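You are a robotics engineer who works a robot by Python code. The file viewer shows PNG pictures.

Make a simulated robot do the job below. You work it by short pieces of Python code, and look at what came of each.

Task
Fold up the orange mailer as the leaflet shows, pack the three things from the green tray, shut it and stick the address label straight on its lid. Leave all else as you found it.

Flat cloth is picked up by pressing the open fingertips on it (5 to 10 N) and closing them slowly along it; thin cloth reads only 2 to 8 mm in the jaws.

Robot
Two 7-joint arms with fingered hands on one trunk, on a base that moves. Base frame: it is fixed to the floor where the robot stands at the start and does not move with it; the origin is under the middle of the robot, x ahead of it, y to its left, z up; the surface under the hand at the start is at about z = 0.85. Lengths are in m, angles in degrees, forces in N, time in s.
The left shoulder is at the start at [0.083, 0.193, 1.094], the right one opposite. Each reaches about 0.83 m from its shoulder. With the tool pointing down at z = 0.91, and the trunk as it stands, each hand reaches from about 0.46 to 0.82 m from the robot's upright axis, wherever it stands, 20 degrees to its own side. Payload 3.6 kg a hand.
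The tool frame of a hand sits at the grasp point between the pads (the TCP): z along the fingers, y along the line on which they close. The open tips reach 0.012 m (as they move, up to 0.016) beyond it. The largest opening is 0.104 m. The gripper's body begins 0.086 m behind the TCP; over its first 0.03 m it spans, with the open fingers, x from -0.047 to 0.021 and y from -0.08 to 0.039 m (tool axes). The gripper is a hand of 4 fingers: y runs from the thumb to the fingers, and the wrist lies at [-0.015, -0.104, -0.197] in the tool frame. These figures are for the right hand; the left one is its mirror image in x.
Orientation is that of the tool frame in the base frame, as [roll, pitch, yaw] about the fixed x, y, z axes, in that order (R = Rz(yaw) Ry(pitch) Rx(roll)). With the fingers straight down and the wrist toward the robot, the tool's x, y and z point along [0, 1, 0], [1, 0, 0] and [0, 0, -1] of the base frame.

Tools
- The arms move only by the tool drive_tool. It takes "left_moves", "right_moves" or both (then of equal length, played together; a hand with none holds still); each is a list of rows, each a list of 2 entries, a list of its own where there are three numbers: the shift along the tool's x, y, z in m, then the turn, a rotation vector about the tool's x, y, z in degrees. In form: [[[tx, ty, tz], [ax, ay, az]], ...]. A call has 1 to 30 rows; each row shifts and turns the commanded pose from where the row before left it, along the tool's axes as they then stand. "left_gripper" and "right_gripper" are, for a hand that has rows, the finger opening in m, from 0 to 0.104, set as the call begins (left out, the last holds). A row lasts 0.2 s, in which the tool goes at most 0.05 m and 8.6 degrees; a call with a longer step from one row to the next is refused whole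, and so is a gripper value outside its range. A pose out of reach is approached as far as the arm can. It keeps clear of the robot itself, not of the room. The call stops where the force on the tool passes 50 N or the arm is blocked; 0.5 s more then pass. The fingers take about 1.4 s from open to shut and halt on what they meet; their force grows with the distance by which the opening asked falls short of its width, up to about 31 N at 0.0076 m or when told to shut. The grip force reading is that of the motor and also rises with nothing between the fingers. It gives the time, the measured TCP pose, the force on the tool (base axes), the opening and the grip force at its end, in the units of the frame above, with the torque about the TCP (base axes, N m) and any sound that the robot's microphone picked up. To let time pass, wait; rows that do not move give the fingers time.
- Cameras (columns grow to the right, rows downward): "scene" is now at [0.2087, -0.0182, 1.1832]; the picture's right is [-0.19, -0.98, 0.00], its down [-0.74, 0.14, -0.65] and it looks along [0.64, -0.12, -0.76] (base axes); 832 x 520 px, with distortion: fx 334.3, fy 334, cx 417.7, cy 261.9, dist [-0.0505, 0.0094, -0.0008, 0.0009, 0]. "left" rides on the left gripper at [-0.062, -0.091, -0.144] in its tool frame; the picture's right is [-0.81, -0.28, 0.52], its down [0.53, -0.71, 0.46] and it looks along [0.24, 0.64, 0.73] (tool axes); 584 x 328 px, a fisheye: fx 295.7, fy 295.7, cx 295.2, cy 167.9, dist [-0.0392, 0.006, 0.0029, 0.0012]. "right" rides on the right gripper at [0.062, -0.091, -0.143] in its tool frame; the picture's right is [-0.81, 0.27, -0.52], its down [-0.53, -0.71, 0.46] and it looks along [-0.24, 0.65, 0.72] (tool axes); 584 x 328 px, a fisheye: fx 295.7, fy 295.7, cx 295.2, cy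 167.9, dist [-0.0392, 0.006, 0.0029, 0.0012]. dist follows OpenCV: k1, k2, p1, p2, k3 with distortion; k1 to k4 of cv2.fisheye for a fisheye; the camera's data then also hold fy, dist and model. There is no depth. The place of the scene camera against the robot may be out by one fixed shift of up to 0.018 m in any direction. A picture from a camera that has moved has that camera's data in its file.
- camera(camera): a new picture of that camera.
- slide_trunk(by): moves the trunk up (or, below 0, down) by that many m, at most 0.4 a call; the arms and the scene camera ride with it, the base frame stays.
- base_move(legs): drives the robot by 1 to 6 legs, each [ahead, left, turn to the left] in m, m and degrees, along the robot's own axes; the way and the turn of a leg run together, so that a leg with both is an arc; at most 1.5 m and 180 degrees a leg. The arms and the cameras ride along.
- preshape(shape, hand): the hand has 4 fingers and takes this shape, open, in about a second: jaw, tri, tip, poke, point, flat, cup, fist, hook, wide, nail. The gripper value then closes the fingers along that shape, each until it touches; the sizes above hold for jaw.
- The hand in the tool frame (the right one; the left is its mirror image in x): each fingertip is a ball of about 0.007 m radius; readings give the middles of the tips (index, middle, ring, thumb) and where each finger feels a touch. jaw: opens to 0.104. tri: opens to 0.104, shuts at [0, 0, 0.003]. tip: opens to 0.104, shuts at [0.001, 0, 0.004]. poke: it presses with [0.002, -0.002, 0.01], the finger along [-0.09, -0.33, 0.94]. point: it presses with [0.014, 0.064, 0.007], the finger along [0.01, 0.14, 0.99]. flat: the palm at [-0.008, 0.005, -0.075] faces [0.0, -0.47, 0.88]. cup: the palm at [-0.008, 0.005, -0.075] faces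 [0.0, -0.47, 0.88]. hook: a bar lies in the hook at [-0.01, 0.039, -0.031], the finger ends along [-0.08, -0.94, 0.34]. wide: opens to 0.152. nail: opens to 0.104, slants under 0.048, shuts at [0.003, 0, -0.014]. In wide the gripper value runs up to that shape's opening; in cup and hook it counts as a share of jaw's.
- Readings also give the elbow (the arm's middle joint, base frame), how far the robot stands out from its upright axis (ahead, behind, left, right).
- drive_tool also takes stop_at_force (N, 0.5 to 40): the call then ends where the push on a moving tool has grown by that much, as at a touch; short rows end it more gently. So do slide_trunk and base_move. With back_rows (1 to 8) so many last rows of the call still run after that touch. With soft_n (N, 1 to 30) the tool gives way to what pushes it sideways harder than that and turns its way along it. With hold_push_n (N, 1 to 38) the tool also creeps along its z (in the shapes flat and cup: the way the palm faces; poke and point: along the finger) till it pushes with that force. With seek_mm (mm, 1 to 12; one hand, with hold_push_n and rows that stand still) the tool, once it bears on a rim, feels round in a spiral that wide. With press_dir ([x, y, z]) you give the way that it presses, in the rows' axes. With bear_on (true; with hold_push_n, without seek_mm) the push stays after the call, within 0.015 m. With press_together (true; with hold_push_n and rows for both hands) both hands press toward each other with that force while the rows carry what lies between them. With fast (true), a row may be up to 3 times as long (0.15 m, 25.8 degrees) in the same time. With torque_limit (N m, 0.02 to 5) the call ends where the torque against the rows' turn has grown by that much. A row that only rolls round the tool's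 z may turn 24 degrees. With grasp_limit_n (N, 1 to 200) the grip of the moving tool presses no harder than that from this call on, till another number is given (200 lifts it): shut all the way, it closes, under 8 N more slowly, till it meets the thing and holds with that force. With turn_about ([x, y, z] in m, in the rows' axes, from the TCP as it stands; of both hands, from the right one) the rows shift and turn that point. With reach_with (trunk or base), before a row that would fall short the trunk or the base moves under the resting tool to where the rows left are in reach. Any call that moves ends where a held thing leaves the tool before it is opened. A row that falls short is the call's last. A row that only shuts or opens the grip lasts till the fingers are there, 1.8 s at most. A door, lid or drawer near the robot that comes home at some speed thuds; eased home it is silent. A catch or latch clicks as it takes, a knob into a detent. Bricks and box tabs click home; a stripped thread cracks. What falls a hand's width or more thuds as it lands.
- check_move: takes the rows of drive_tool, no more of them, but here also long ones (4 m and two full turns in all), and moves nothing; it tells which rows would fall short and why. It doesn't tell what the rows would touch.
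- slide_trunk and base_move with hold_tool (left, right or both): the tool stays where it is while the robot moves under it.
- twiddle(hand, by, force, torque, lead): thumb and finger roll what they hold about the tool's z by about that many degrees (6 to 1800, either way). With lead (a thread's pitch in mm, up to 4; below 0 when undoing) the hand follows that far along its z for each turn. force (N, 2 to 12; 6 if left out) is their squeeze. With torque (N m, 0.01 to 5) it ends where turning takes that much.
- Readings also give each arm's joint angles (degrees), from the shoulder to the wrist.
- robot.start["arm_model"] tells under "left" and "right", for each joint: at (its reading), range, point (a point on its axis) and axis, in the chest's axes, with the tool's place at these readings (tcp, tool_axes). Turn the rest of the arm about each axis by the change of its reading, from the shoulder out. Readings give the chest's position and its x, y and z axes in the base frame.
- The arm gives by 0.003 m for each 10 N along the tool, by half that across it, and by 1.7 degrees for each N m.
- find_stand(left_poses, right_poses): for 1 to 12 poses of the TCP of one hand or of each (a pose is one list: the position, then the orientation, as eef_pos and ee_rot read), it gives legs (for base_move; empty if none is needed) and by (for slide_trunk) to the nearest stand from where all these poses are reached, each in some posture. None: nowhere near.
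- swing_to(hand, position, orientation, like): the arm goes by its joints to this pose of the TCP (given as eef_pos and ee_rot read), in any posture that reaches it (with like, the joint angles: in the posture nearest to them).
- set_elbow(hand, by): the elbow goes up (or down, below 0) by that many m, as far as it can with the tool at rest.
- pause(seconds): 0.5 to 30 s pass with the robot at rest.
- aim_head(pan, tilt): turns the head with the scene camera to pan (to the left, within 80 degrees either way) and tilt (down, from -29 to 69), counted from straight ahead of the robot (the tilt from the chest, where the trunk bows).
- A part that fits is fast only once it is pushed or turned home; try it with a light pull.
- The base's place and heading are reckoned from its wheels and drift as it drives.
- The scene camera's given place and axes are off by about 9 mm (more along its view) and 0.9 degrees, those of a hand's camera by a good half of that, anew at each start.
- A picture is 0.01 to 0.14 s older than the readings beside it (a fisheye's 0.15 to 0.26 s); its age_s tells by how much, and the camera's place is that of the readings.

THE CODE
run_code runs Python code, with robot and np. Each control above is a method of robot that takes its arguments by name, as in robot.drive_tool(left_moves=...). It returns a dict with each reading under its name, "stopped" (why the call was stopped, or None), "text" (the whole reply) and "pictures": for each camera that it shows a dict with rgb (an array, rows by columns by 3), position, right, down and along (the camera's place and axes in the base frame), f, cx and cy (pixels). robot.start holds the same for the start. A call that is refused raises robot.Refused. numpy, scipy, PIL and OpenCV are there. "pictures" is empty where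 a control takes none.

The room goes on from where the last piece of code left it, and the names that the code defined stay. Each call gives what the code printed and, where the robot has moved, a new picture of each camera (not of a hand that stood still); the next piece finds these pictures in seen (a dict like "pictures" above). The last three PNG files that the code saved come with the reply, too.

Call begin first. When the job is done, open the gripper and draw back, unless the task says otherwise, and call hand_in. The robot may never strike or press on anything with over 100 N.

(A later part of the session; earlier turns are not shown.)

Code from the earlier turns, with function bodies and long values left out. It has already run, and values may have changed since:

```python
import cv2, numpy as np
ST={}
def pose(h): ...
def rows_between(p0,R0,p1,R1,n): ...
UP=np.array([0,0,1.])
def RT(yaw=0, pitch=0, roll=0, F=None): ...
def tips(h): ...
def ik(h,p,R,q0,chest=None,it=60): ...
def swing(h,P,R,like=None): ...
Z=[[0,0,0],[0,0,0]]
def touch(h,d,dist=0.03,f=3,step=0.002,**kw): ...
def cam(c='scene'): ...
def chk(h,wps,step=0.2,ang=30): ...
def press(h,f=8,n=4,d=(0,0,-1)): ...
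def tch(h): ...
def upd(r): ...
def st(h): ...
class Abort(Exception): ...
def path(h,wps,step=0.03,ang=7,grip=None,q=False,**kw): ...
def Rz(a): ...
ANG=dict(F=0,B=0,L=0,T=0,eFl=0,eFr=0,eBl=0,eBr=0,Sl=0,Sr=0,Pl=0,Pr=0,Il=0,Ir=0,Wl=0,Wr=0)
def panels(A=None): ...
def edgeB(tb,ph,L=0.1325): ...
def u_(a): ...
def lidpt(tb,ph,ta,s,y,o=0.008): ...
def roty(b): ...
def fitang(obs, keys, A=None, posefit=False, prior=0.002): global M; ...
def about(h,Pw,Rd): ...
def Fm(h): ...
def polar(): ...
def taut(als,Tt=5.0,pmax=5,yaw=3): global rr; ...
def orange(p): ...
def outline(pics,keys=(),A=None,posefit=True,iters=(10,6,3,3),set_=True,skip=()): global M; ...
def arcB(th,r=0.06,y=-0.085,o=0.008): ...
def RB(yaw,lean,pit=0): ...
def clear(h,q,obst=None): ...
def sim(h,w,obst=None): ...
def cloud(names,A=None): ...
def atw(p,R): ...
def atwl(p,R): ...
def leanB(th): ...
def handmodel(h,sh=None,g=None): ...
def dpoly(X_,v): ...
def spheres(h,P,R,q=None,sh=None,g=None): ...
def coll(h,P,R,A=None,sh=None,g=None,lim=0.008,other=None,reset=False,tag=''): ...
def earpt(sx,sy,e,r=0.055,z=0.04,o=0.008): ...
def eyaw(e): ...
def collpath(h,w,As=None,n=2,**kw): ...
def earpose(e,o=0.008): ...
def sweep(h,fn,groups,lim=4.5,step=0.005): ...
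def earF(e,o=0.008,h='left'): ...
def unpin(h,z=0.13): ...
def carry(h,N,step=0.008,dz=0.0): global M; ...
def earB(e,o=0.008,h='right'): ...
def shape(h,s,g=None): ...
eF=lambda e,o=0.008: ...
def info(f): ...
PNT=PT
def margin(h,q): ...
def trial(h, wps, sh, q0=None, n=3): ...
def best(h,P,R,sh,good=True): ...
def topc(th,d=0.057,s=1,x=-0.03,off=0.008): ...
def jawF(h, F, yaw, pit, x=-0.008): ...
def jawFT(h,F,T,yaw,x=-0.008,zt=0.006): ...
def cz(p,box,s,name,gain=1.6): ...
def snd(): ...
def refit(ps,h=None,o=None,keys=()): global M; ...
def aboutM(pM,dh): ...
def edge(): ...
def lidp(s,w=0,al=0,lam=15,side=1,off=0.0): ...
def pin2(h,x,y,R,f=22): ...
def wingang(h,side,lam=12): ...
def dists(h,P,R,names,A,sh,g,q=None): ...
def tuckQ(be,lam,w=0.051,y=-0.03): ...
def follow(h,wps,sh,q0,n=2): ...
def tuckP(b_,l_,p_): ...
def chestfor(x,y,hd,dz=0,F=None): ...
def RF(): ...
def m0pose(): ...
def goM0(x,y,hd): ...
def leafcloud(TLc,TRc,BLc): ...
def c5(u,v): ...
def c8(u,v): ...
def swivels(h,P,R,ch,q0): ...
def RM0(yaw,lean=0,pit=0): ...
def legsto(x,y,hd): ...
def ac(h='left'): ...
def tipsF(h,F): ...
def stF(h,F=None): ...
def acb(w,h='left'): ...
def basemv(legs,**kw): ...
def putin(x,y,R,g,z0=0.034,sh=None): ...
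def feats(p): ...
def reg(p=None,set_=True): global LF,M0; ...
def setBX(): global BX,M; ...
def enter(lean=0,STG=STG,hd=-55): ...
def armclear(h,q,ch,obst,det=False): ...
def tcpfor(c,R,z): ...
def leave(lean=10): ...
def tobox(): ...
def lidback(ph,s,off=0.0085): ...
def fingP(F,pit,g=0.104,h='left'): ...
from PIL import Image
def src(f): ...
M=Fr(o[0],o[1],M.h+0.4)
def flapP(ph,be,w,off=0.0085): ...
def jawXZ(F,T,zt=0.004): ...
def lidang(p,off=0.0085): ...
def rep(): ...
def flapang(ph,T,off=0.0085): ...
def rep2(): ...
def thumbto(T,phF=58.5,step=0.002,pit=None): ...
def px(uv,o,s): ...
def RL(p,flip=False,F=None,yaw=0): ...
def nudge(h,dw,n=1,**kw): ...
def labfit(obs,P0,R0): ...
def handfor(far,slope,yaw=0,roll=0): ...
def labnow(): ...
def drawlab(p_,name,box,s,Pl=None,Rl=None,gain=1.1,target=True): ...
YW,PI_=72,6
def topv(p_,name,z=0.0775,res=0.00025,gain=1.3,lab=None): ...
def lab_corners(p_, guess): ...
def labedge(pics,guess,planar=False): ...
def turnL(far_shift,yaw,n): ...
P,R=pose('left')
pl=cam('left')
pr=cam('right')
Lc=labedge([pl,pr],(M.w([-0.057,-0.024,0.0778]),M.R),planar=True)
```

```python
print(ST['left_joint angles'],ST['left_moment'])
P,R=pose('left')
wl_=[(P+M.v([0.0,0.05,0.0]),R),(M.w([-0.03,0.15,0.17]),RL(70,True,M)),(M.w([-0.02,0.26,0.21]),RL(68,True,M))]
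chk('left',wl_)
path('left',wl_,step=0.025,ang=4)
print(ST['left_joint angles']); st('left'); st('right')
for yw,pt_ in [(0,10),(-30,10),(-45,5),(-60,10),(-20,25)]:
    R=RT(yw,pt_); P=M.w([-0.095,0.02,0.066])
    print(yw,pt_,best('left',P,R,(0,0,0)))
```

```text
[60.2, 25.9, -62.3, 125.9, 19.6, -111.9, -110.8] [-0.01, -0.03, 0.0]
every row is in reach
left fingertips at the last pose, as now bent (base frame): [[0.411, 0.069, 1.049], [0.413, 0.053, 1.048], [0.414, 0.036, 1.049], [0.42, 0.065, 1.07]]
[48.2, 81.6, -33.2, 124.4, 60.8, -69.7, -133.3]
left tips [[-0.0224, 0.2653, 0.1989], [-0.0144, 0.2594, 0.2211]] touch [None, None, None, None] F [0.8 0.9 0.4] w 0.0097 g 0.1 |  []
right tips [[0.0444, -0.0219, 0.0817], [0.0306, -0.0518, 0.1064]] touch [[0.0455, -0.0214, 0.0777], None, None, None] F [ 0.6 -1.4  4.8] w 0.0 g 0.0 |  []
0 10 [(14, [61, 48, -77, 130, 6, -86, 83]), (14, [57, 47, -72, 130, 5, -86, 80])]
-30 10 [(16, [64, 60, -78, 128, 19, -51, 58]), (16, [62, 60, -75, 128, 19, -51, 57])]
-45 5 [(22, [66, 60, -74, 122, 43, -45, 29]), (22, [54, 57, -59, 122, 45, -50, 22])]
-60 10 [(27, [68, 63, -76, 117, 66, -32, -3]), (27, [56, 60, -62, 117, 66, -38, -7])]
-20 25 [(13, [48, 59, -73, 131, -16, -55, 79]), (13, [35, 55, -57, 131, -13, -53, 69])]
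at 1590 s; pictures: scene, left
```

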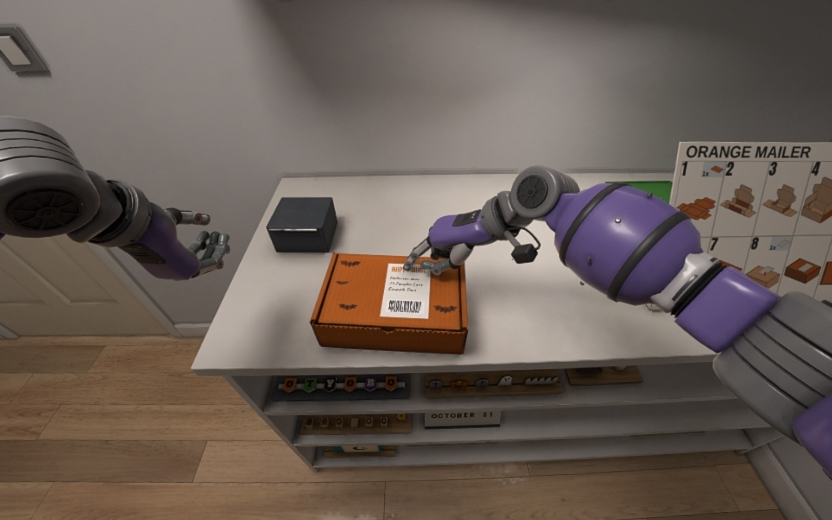

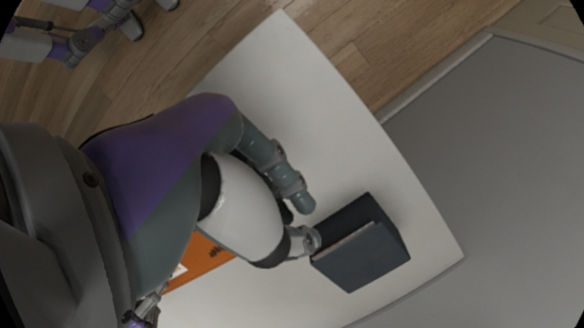

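```python
Pa,Ra=M.w([-0.06,0.24,0.20]),RT(-25,10)
ql=np.array(ST['left_joint angles']); ql[6]+=170
qs,e_=ik('left',Pa,Ra,ql); print(qs.round(0),e_)
swing('left',Pa,Ra,like=[float(v) for v in qs])
shape('left','point')
st('left'); st('right')
wl_=[PNT('left',[-0.09,0.14,0.16],-40,10),PNT('left',[-0.112,0.03,0.11],-50,12),PNT('left',[-0.108,0.025,0.066],-50,12)]
for k,(P,R) in enumerate(wl_+[PNT('left',[-0.085,0.025,0.066],-50,12)]): coll('left',P,R,reset=(k==0),lim=0.025,other=pose('right'))
chk('left',wl_+[PNT('left',[-0.085,0.025,0.066],-50,12)])
press('right',10,n=6); st('right')
```

```text
[ 40.  97. -34. 119.  82. -30.  10.] 1.4602672246645254e-05
t1593
 l p[0.378, 0.037, 1.0503] r[170.1, 0.1, 77.0] F[0.3, 0.2, 0.3] w0.0097 g0.1
 r p[0.5414, -0.2614, 0.9257] r[174.0, -0.1, 173.6] F[0.2, 0.4, 3.9] w0.0000 g0.1
  right_still pressing with: 3
  right_touch: [[0.0144, 0.0618, 0.0047], None, None, None]
left tips [[-0.0097, 0.2031, 0.2108], [-0.0439, 0.2134, 0.2316]] touch [None, None, None, None] F [ 0.1 -0.   0. ] w 0.096 g 0.0 |  []
right tips [[0.0451, -0.0212, 0.0826], [0.0305, -0.0517, 0.1061]] touch [[0.045, -0.0215, 0.0772], None, None, None] F [ 0.1 -0.5  2.7] w 0.0 g 0.1 |  []
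 ikerr 0.000 lim j4 16 | 
 ikerr 0.000 lim j4 13 | 
 ikerr 0.000 lim j4 19 | F:index 24,index2 21
 ikerr 0.000 lim j4 23 | F:index 3,index2 -2,thumb2 25,middle 12,ring 9 ; L:index 9,index2 7,middle 18,ring 12 ; T:index 9,index2 4,middle 18,ring 12 ; eFl:ring 22 ; Sl:ring 23 ; Pl:ring 20 ; Il:ring 20 ; Wl:ring 23
every row is in reach
left fingertips at the last pose, as now bent (base frame): [[0.399, -0.179, 0.917], [0.351, -0.111, 0.958], [0.357, -0.096, 0.962], [0.367, -0.16, 0.936]]
right tips [[0.0448, -0.0206, 0.0816], [0.0299, -0.0521, 0.104]] touch [[0.0445, -0.0187, 0.0773], None, None, None] F [-0.4 -1.9  7.7] w 0.0 g 0.2 |  []
at 1597 s; pictures: scene, left
```

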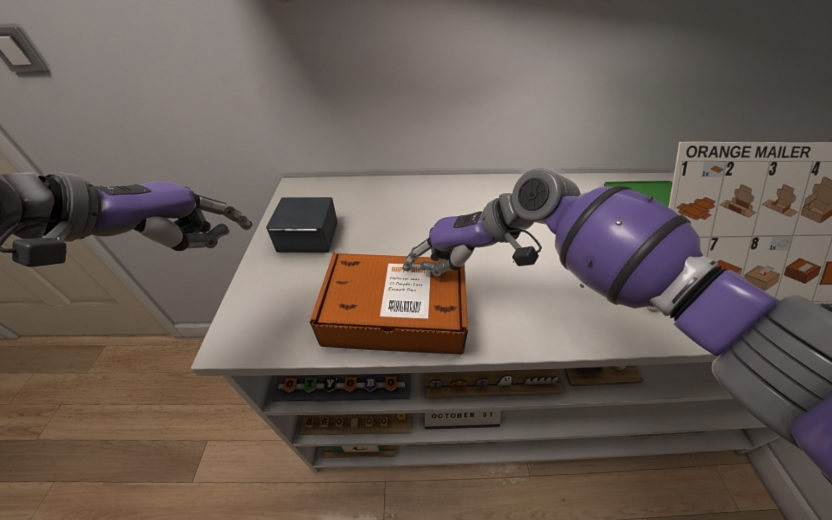

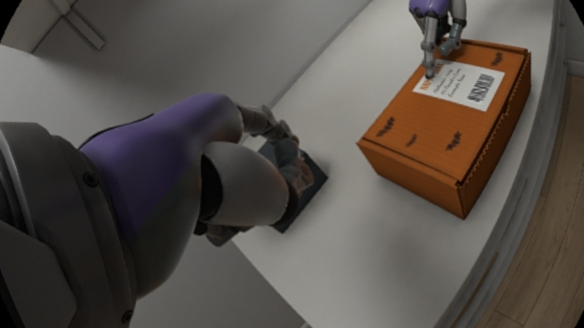

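```python
pr0=cam('right')
path('left',wl_[:2],step=0.025,ang=5)
path('left',wl_[2:],step=0.008,stop_at_force=4)
st('left'); st('right')
for k in range(5):
    touch('left',[1,0,0],dist=0.012 if k==0 else 0.003,f=4,step=0.0015); st('left')
    if Fm('left')[0]<-4.5 or tips('left')[0][0]>-0.0855: break
st('right')
pr=cam('right')
a_=np.hstack([pr0['rgb'][20:300,50:250],pr['rgb'][20:300,50:250]])
Image.fromarray(a_).resize((1600,1120),Image.LANCZOS).save('c.png')
```

```text
left tips [[-0.1064, 0.025, 0.0683], [-0.1333, 0.0502, 0.087]] touch [None, None, None, None] F [-0.8  0.1 -0.4] w 0.096 g 0.0 |  []
right tips [[0.0448, -0.02, 0.0813], [0.0294, -0.0515, 0.1044]] touch [[0.0452, -0.0183, 0.0781], None, None, None] F [-0.1 -0.5 10.5] w 0.0958 g 0.0 |  []
left tips [[-0.0946, 0.0242, 0.0692], [-0.1214, 0.0493, 0.0879]] touch [None, None, None, None] F [ 0.4 -0.2  0.2] w 0.096 g 0.1 |  []
left tips [[-0.0903, 0.0251, 0.068], [-0.1171, 0.0503, 0.0867]] touch [None, None, None, None] F [-0.1  0.2  0.6] w 0.096 g 0.1 |  []
left tips [[-0.0898, 0.0254, 0.0664], [-0.1152, 0.0504, 0.0857]] touch [[-0.0815, 0.0229, 0.0643], None, None, None] F [-0.6  0.2  0.1] w 0.096 g 0.1 |  []
left tips [[-0.0895, 0.0257, 0.0681], [-0.1141, 0.0497, 0.0877]] touch [[-0.0821, 0.0208, 0.066], None, None, None] F [-3.4 -0.3  1.1] w 0.0 g 0.0 |  []
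left tips [[-0.0837, 0.0243, 0.0677], [-0.1101, 0.0498, 0.0866]] touch [[-0.0772, 0.0205, 0.0645], None, None, None] F [-2.1 -1.  -1.6] w 0.0 g 0.0 |  []
right tips [[0.0438, -0.021, 0.0814], [0.0295, -0.0516, 0.1044]] touch [[0.0445, -0.0182, 0.0761], None, None, None] F [ 0.4 -0.3  9.6] w 0.096 g 0.1 |  []
at 1608 s; pictures: scene, right, left, c.png
```

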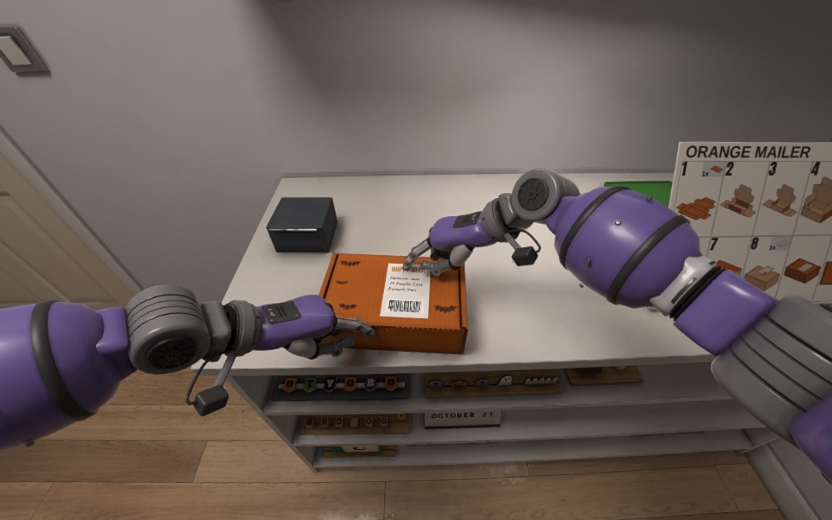

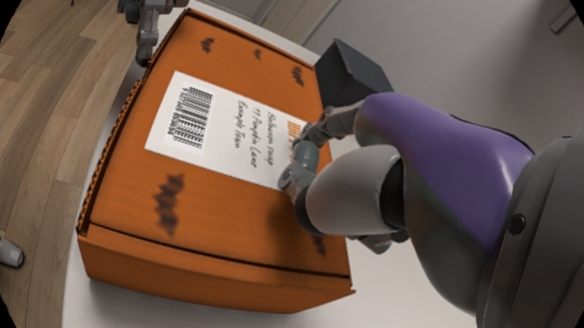

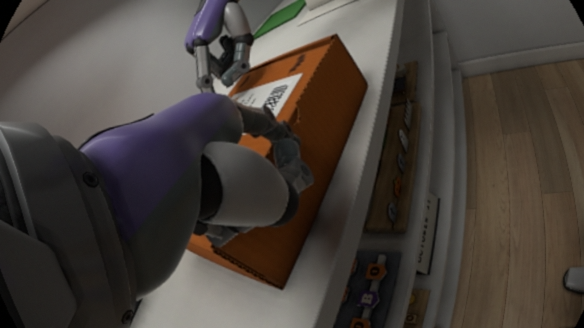

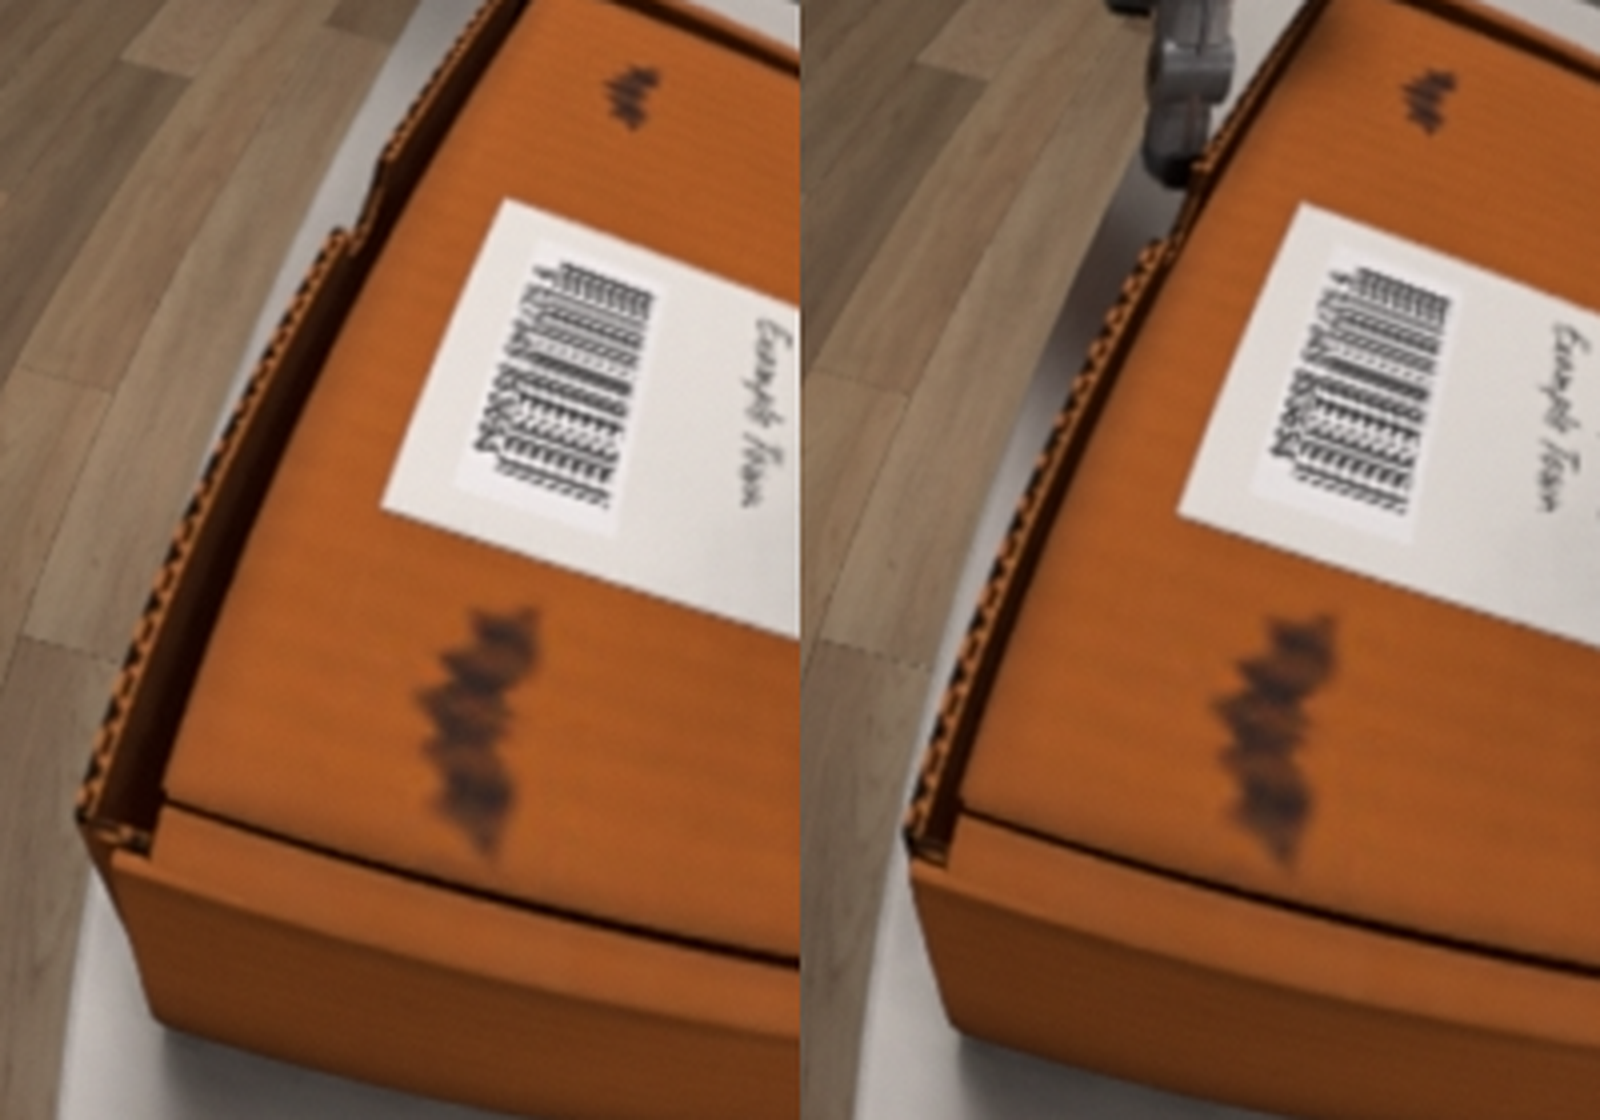

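```python
for k in range(3):
    nudge('left',M.v([0.002,0,0]),n=2); st('left')
    if Fm('left')[0]<-4.8: break
st('right')
pr1=cam('right')
nudge('left',M.v([-0.015,0,0]),n=5); upd(robot.pause(seconds=1.5)); st('left')
pr=cam('right')
a_=np.hstack([pr1['rgb'][20:300,50:250],pr['rgb'][20:300,50:250]])
Image.fromarray(a_).resize((1600,1120),Image.LANCZOS).save('c.png')
```

```text
left tips [[-0.0843, 0.0234, 0.0668], [-0.1097, 0.0489, 0.0867]] touch [[-0.076, 0.0208, 0.0629], None, None, None] F [-4.9  1.6  1.7] w 0.0962 g 0.1 |  []
right tips [[0.046, -0.0203, 0.0808], [0.0309, -0.0517, 0.1042]] touch [[0.0469, -0.0197, 0.0758], None, None, None] F [ 0.2 -0.5 10. ] w 0.0 g 0.0 |  []
left tips [[-0.0945, 0.0257, 0.0669], [-0.1217, 0.0505, 0.0863]] touch [None, None, None, None] F [-0.2  0.1  0.2] w 0.0962 g 0.1 |  []
at 1611 s; pictures: scene, left, c.png
```

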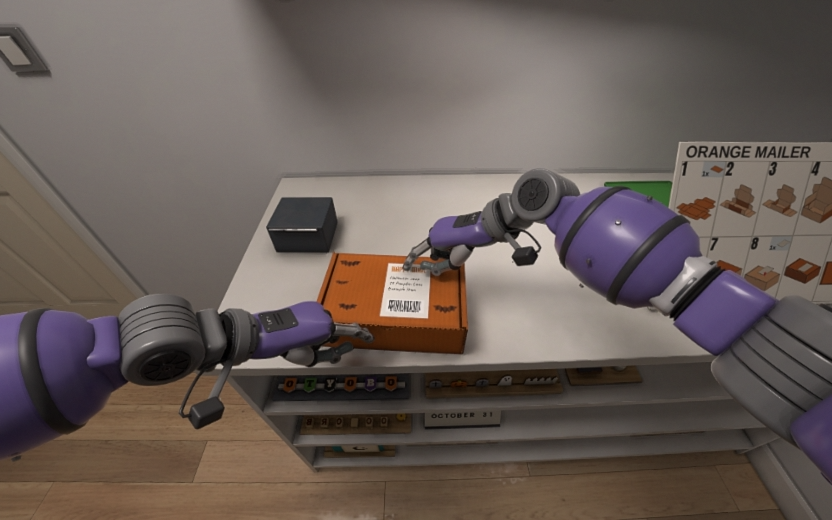

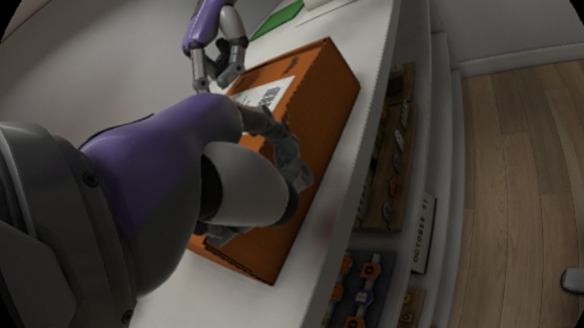

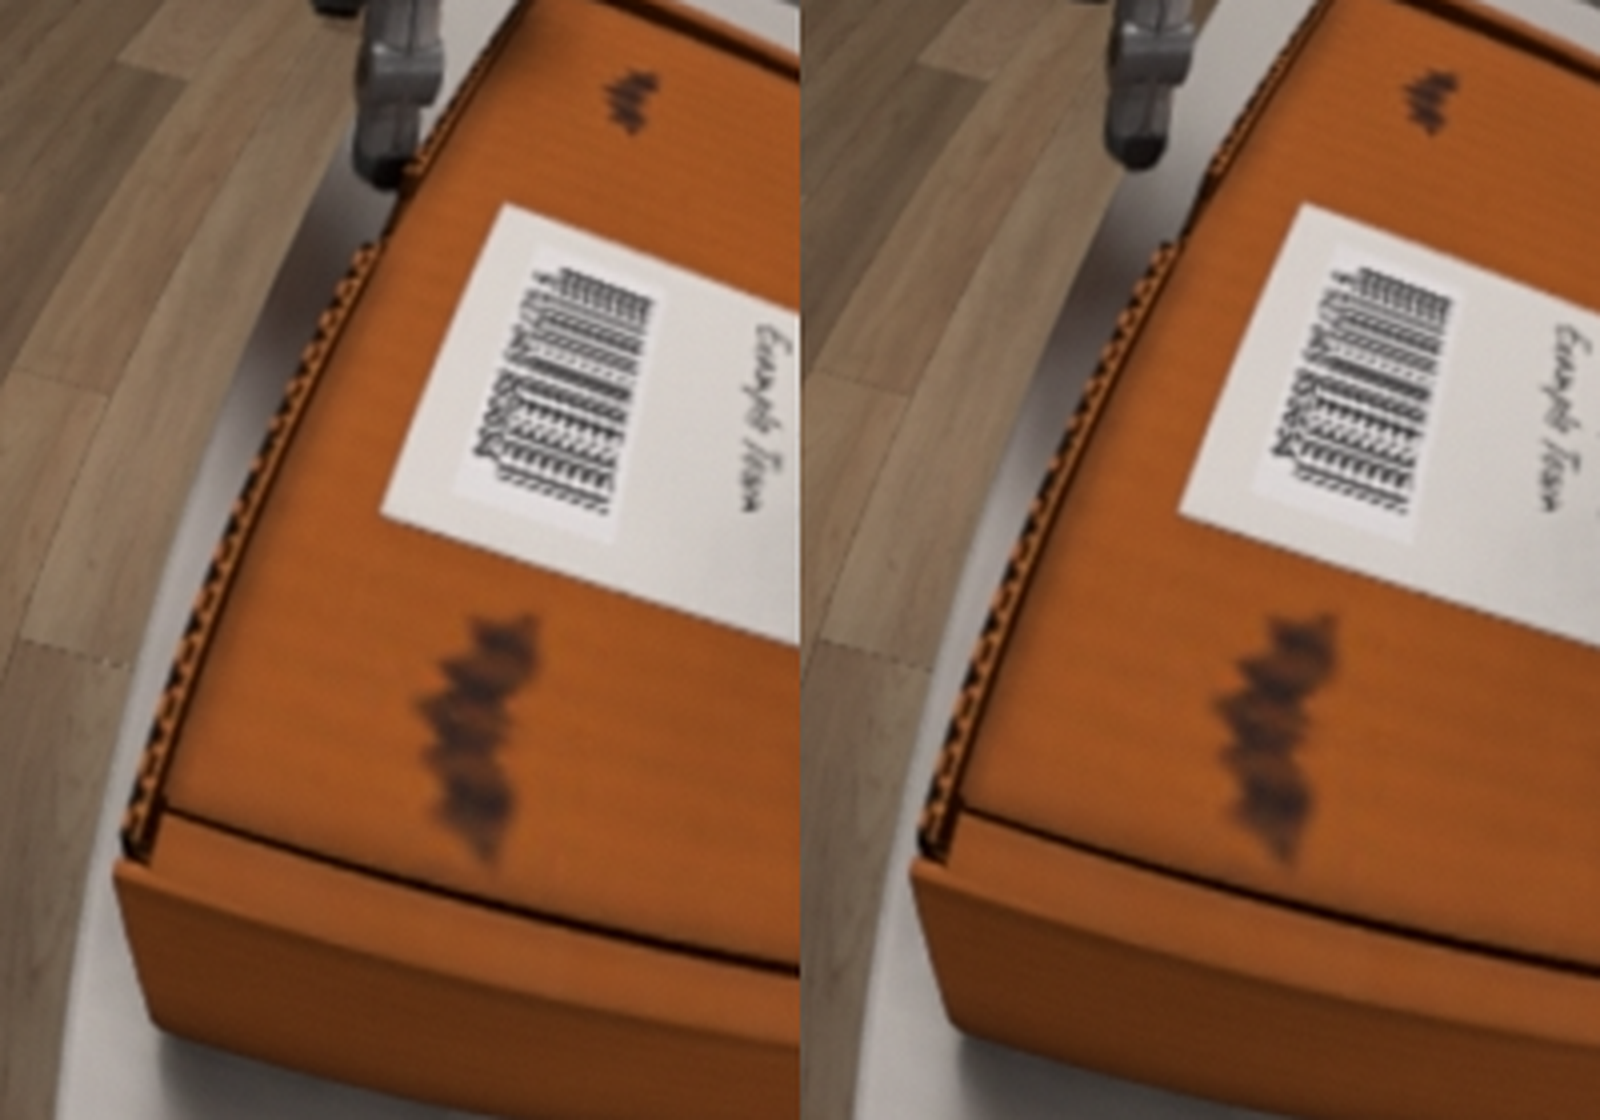

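```python
path('left',[PNT('left',[-0.105,0.03,0.11],-50,12),PNT('left',[-0.06,0.12,0.15],-50,10)],step=0.02,ang=5)
def rpress(x,y,f=8):
    P,R=pose('right')
    if tips('right')[0][2]<0.09: path('right',[(P+UP*0.013,R)],step=0.005)
    path('right',[PNT('right',[x,y,0.094],YW,PI_)],step=0.02)
    touch('right',[0,0,-1],dist=0.016,f=3,step=0.002)
    press('right',f,n=8); 
    print((x,y),tips('right')[0].round(4),tch('right')[0],Fm('right').round(1),ST['stopped'],snd())
for x,y in [(0.0,-0.0235),(-0.043,-0.0235),(-0.043,0.002),(-0.043,-0.049),(0.043,-0.049),(0.043,0.002)]:
    rpress(x,y)
P,R=pose('right'); path('right',[(P+UP*0.015,R)],step=0.005)
ps=cam('scene'); topv(ps,'a.png',gain=1.1)
```

```text
(0.0, -0.0235) [ 0.0028 -0.0224  0.0822] [0.0028, -0.0199, 0.0776] [-0.5 -1.5  6. ] None []
(-0.043, -0.0235) [-0.0412 -0.0238  0.079 ] [-0.0393, -0.0234, 0.0753] [-0.5 -1.7  5.5] None []
(-0.043, 0.002) [-0.0416  0.0014  0.0794] [-0.0403, 0.003, 0.0754] [-0.1 -1.1  6.5] None []
(-0.043, -0.049) [-0.0421 -0.0487  0.0792] [-0.0425, -0.0481, 0.0744] [-1.1 -1.7  6.2] None []
(0.043, -0.049) [ 0.0439 -0.0474  0.0824] [0.0452, -0.0447, 0.0778] [-0.1 -0.6  6. ] None []
(0.043, 0.002) [0.0438 0.0009 0.0822] [0.0451, 0.0015, 0.0784] [-0.4 -1.5  6.1] None []
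at 1653 s; pictures: scene, right, left, a.png
```

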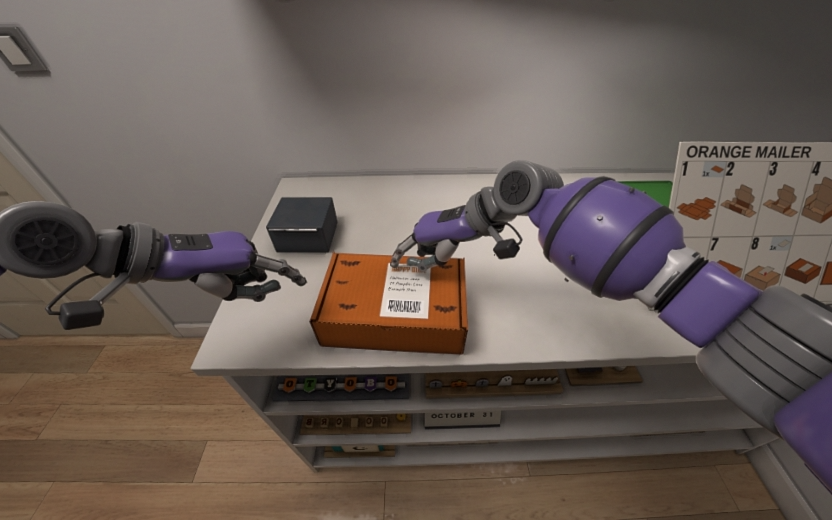

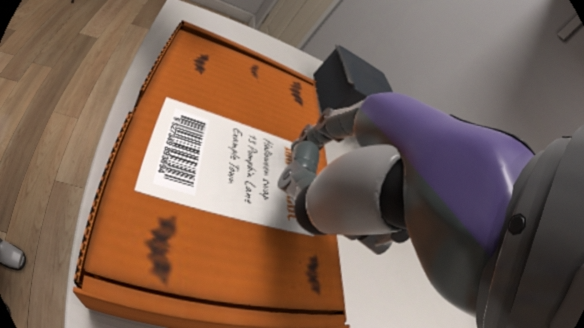

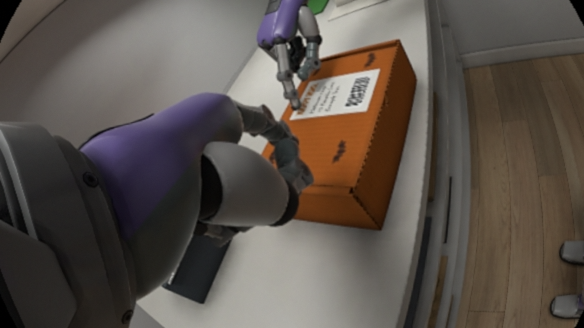

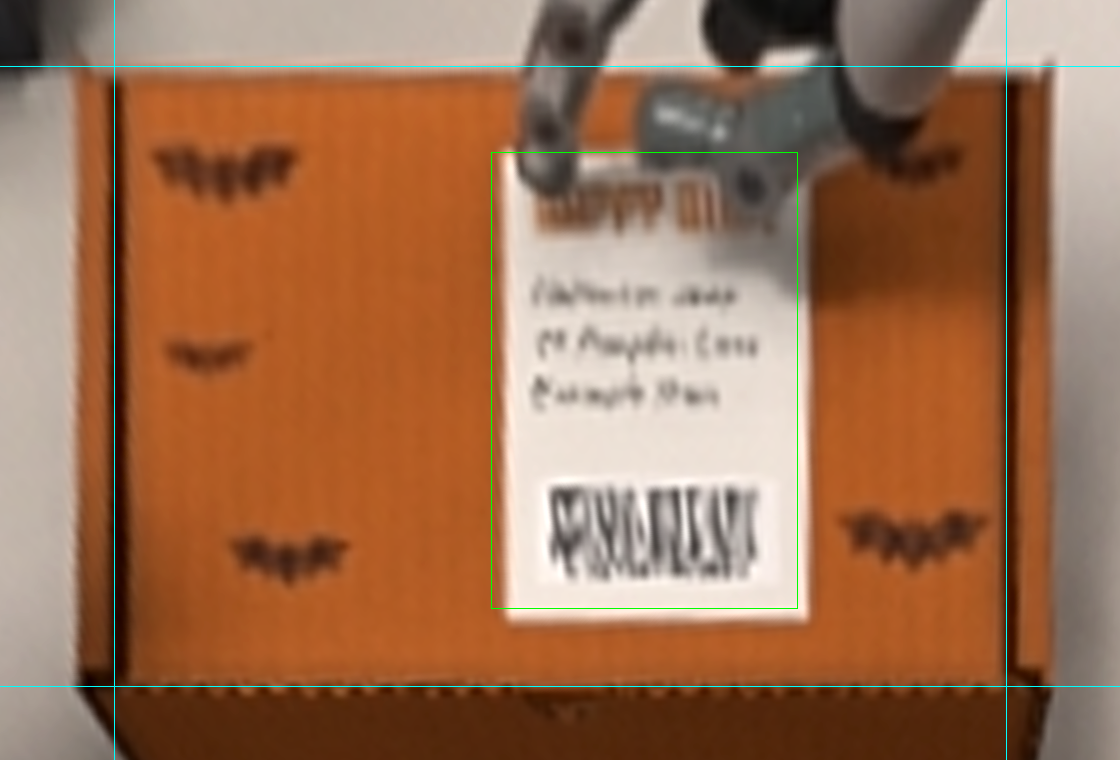

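```python
path('left',[PNT('left',[0.0,0.118,0.12],-60,8),PNT('left',[0.0,0.118,0.095],-60,8)],step=0.02,ang=5)
touch('left',[0,0,-1],dist=0.02,f=3,step=0.002); press('left',10,n=5); st('left')
path('right',[PNT('right',[0.0,-0.028,0.094],YW,PI_)],step=0.02)
touch('right',[0,0,-1],dist=0.016,f=2,step=0.002); press('right',4,n=4); st('right')
ps0=cam('scene'); pl0=cam('left')
P,R=pose('right')
upd(robot.drive_tool(right_moves=rows_between(P,R,P+M.v([0,0.011,0]),R,8)+[Z],hold_push_n=4,press_dir=[float(v) for v in R.inv().apply([0,0,-1])]))
st('right'); st('left')
ps=cam('scene'); pl=cam('left')
a_=topv(ps0,'a.png',gain=1.1); b_=topv(ps,'b.png',gain=1.1)
Image.fromarray(np.hstack([a_[:,400:1100],b_[:,400:1100]])).save('c.png')
```

```text
left tips [[0.0028, 0.1174, 0.0816], [-0.0198, 0.1479, 0.1023]] touch [[0.0022, 0.1177, 0.077], None, None, None] F [-0.4  1.3  5.5] w 0.0 g 0.1 |  []
right tips [[0.0006, -0.0268, 0.0802], [-0.0141, -0.0587, 0.1035]] touch [[0.0001, -0.0272, 0.0743], None, None, None] F [-0.3 -0.9  2.8] w 0.096 g 0.1 |  []
right tips [[0.0016, -0.0167, 0.0799], [-0.0131, -0.0486, 0.1032]] touch [[0.0015, -0.0167, 0.0753], None, None, None] F [ 0.2 -1.1  3.4] w 0.096 g 0.0 |  []
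left tips [[0.0027, 0.1168, 0.0821], [-0.019, 0.1457, 0.1034]] touch [[0.0027, 0.1158, 0.0779], None, None, None] F [ 0.5  1.1 10.6] w 0.0 g 0.1 |  []
at 1665 s; pictures: scene, right, left, a.png, b.png, c.png
```

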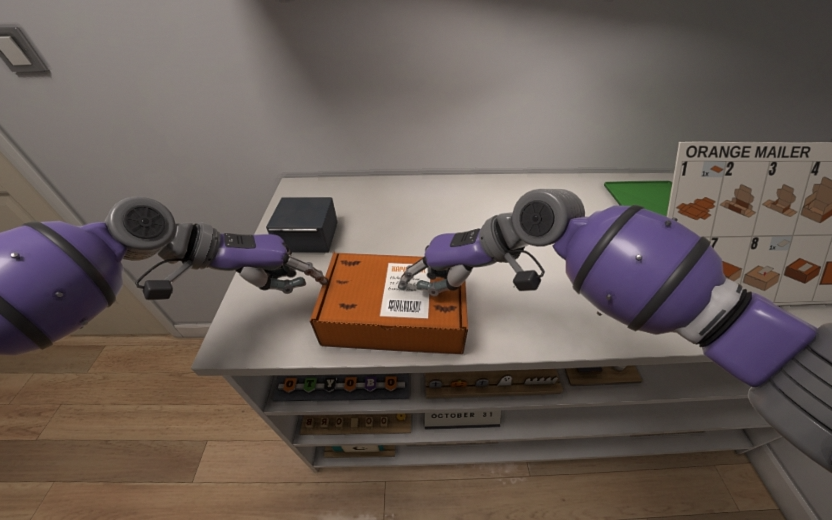

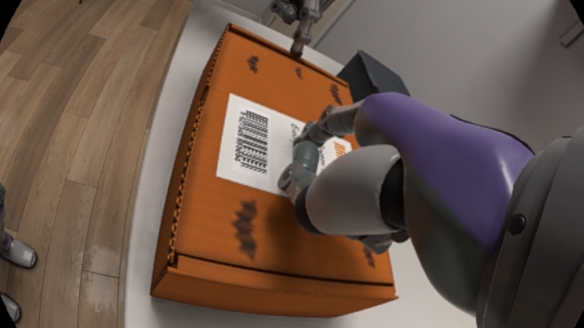

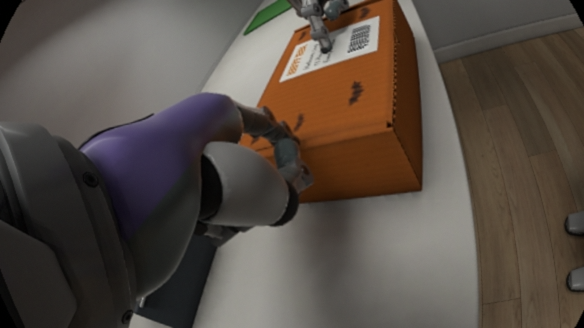

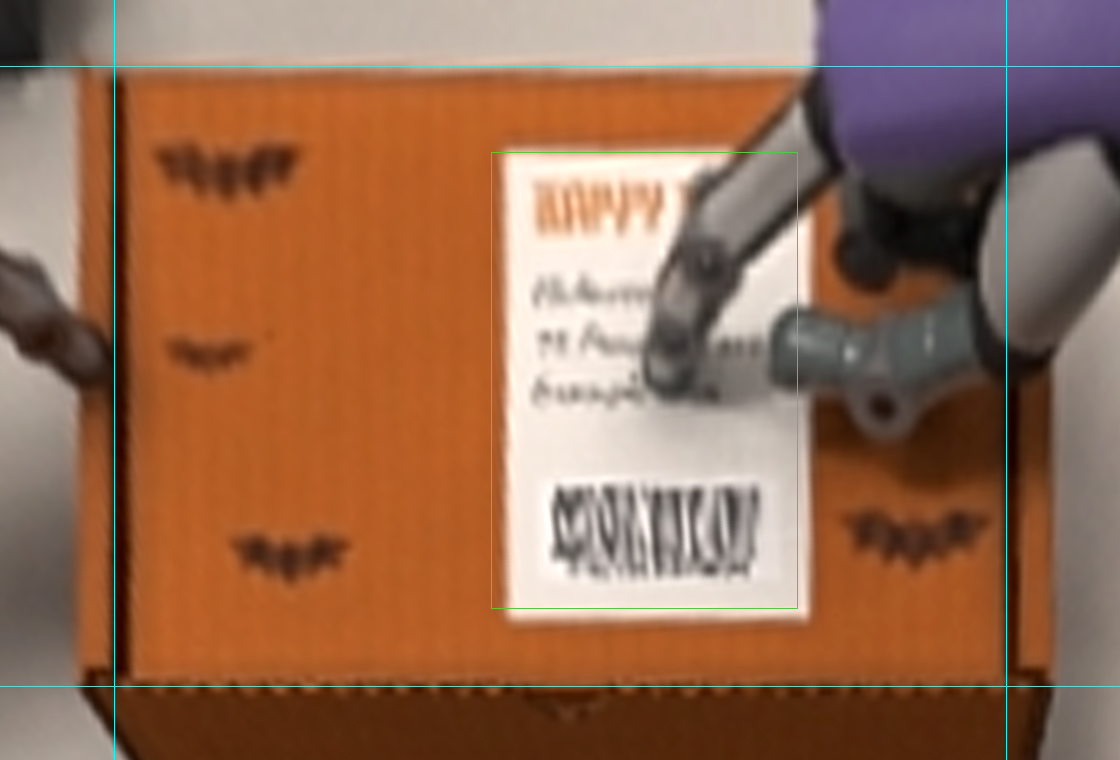

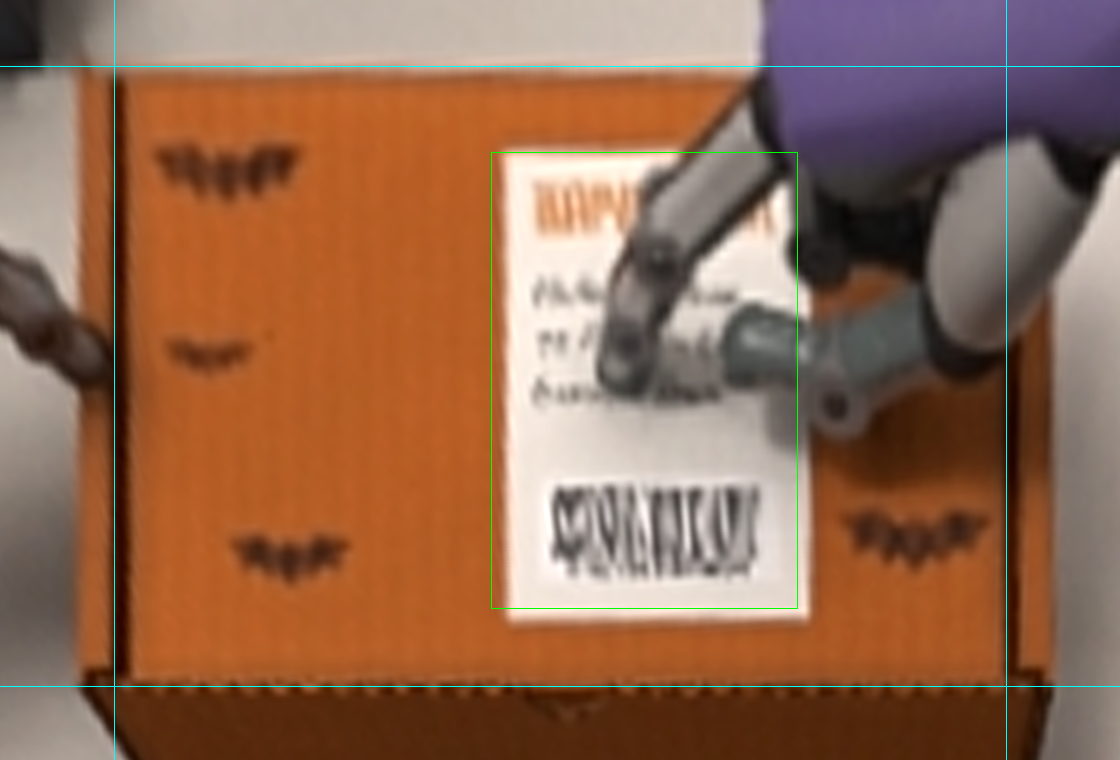

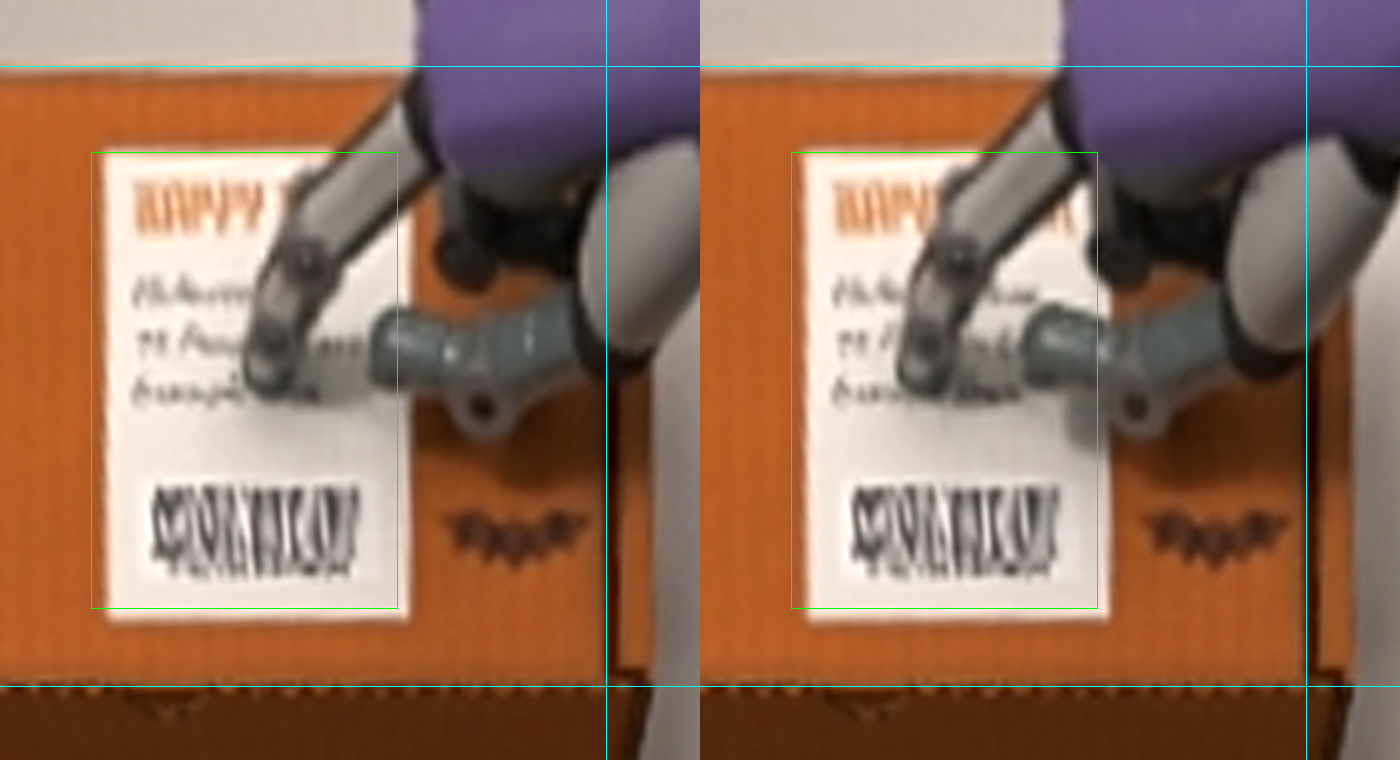

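```python
def rub(x,y,f=8):
    P,R=pose('right'); t_=tips('right')[0]; d_=np.array([x-t_[0],y-t_[1],0]); n=int(min(29,max(3,np.ceil(np.linalg.norm(d_)/0.004))))
    upd(robot.drive_tool(right_moves=rows_between(P,R,P+M.v(d_),R,n)+[Z],hold_push_n=f,press_dir=[float(v) for v in R.inv().apply([0,0,-1])]))
    print(tips('right')[0].round(4),Fm('right').round(1),'left',tips('left')[0].round(4),Fm('left').round(1),ST['stopped'],snd())
    if ST['stopped']: raise Abort('stop')
for x,y in [(0.0,-0.0235),(0.046,-0.0235),(0.046,0.003),(-0.046,0.003),(-0.046,-0.0235),(0.0,-0.0235),(-0.046,-0.0235),(-0.046,-0.05),(0.046,-0.05)]:
    rub(x,y)
P,R=pose('right'); path('right',[(P+UP*0.015,R)],step=0.004)
path('right',[PNT('right',[0.03,-0.14,0.15],YW,PI_)],step=0.02)
P,R=pose('left'); path('left',[(P+UP*0.015,R)],step=0.004)
path('left',[PNT('left',[-0.02,0.17,0.15],-60,8)],step=0.02)
ps=cam('scene'); topv(ps,'a.png',gain=1.1)
```

```text
[ 0.0012 -0.0178  0.0788] [0.2 1.7 4.8] left [0.0026 0.1169 0.082 ] [0.6 0.1 8.8] None []
[ 0.0418 -0.0307  0.0808] [-3.9 -0.9  6.9] left [0.0023 0.1175 0.0811] [ 1.6  0.1 10. ] None []
[0.0492 0.0035 0.0811] [-0.9 -3.7  9. ] left [0.0026 0.1174 0.0812] [ 1.  -0.   9.2] None []
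[-0.0444  0.0049  0.0794] [ 2.7 -1.   7.8] left [0.0027 0.1173 0.081 ] [0.1 0.2 8.3] None []
[-0.048  -0.0193  0.0791] [-0.6  4.4  9. ] left [0.0024 0.1175 0.081 ] [0.1 0.1 9.9] None []
[-0.0016 -0.0278  0.0799] [-3.1 -0.5  7.3] left [0.0028 0.1177 0.0812] [ 1.4  1.  10.5] None []
[-0.0403 -0.0237  0.08  ] [ 3.1 -0.5  8.6] left [0.0024 0.1172 0.081 ] [-1.1  0.5 11.1] None []
[-0.0491 -0.0465  0.0793] [1.  3.6 8.1] left [0.0011 0.1182 0.0819] [-0.2 -0.3 10.5] None []
[ 0.0436 -0.0498  0.0822] [-3.2  0.7  7.8] left [0.0022 0.1184 0.0809] [ 0.7  1.2 10. ] None []
at 1699 s; pictures: scene, right, left, a.png
```

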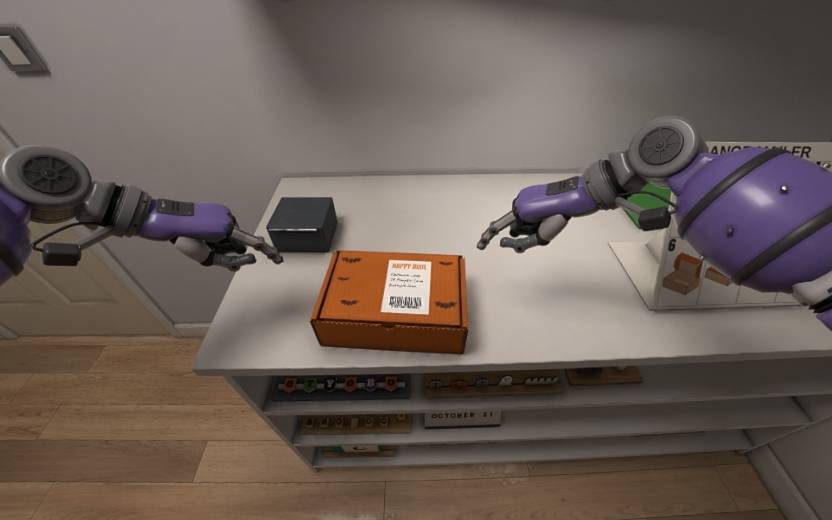

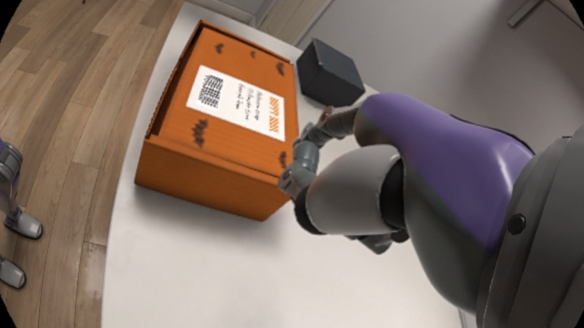

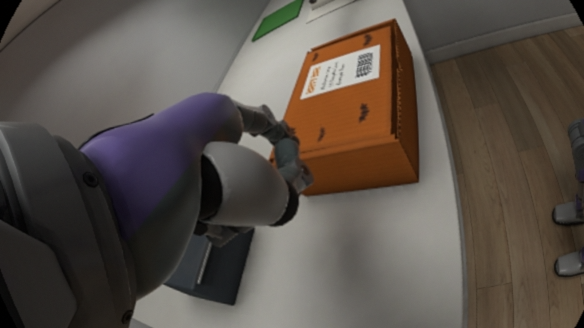

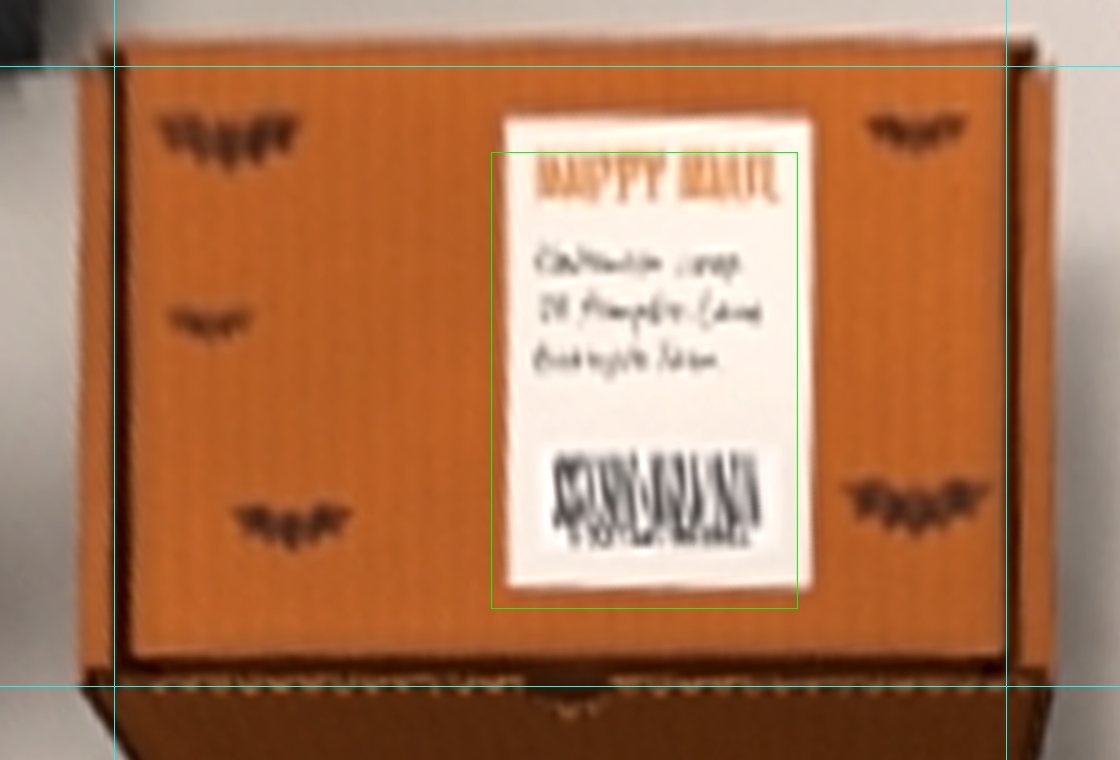

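```python
YB=-0.025
A2={**ANG,'B':83.5}
wl_=[PNT('left',[-0.08,0.10,0.14],-55,10),PNT('left',[-0.105,YB,0.11],-55,10),PNT('left',[-0.100,YB,0.066],-55,10)]
wr_=[PNT('right',[0.10,-0.08,0.13],72,3),PNT('right',[0.112,YB,0.11],72,0),PNT('right',[0.108,YB,0.068],72,0)]
for k,(P,R) in enumerate(wl_+[PNT('left',[-0.085,YB,0.066],-55,10)]): coll('left',P,R,A=A2,reset=(k==0),lim=0.015,other=wr_[-1])
for k,(P,R) in enumerate(wr_+[PNT('right',[0.086,YB,0.068],72,0)]): coll('right',P,R,A=A2 if k<3 else ANG,reset=(k==0),lim=0.015,other=wl_[-1])
chk('left',wl_+[PNT('left',[-0.085,YB,0.066],-55,10)]); chk('right',wr_+[PNT('right',[0.086,YB,0.068],72,0)])
```

```text
ikerr 0.000 lim j4 26 | 
 ikerr 0.000 lim j4 15 | 
 ikerr 0.000 lim j4 21 | F:index2 13
 ikerr 0.000 lim j4 24 | F:index 2,index2 -2,middle 10,ring 10 ; L:ring 8 ; T:index 15,index2 10,ring 8
 ikerr 0.000 lim j2 36 | 
 ikerr 0.000 lim j4 16 | 
 ikerr 0.004 lim j4 13 | B:thumb 11,thumb2 11 ; L:thumb 11,thumb2 11
 ikerr 0.000 lim j2 29 | B:index 5,index2 2,thumb 12,thumb2 11 ; L:index 5,index2 2,thumb 10,thumb2 10
every row is in reach
left fingertips at the last pose, as now bent (base frame): [[0.408, -0.226, 0.915], [0.368, -0.155, 0.959], [0.375, -0.142, 0.965], [0.38, -0.205, 0.935]]
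right hand would fall short: row 3 (row 3: the arm is stretched; short by 0.021 m and 0.0 degrees; another posture of the arm reaches the last pose; with reach_with the robot looks for a place from which the rows are in reach)
right fingertips at the last pose, as now bent (base frame): [[0.578, -0.194, 0.919], [0.593, -0.265, 0.976], [0.608, -0.27, 0.982], [0.57, -0.224, 0.946]]
at 1699 s; pictures: scene
```

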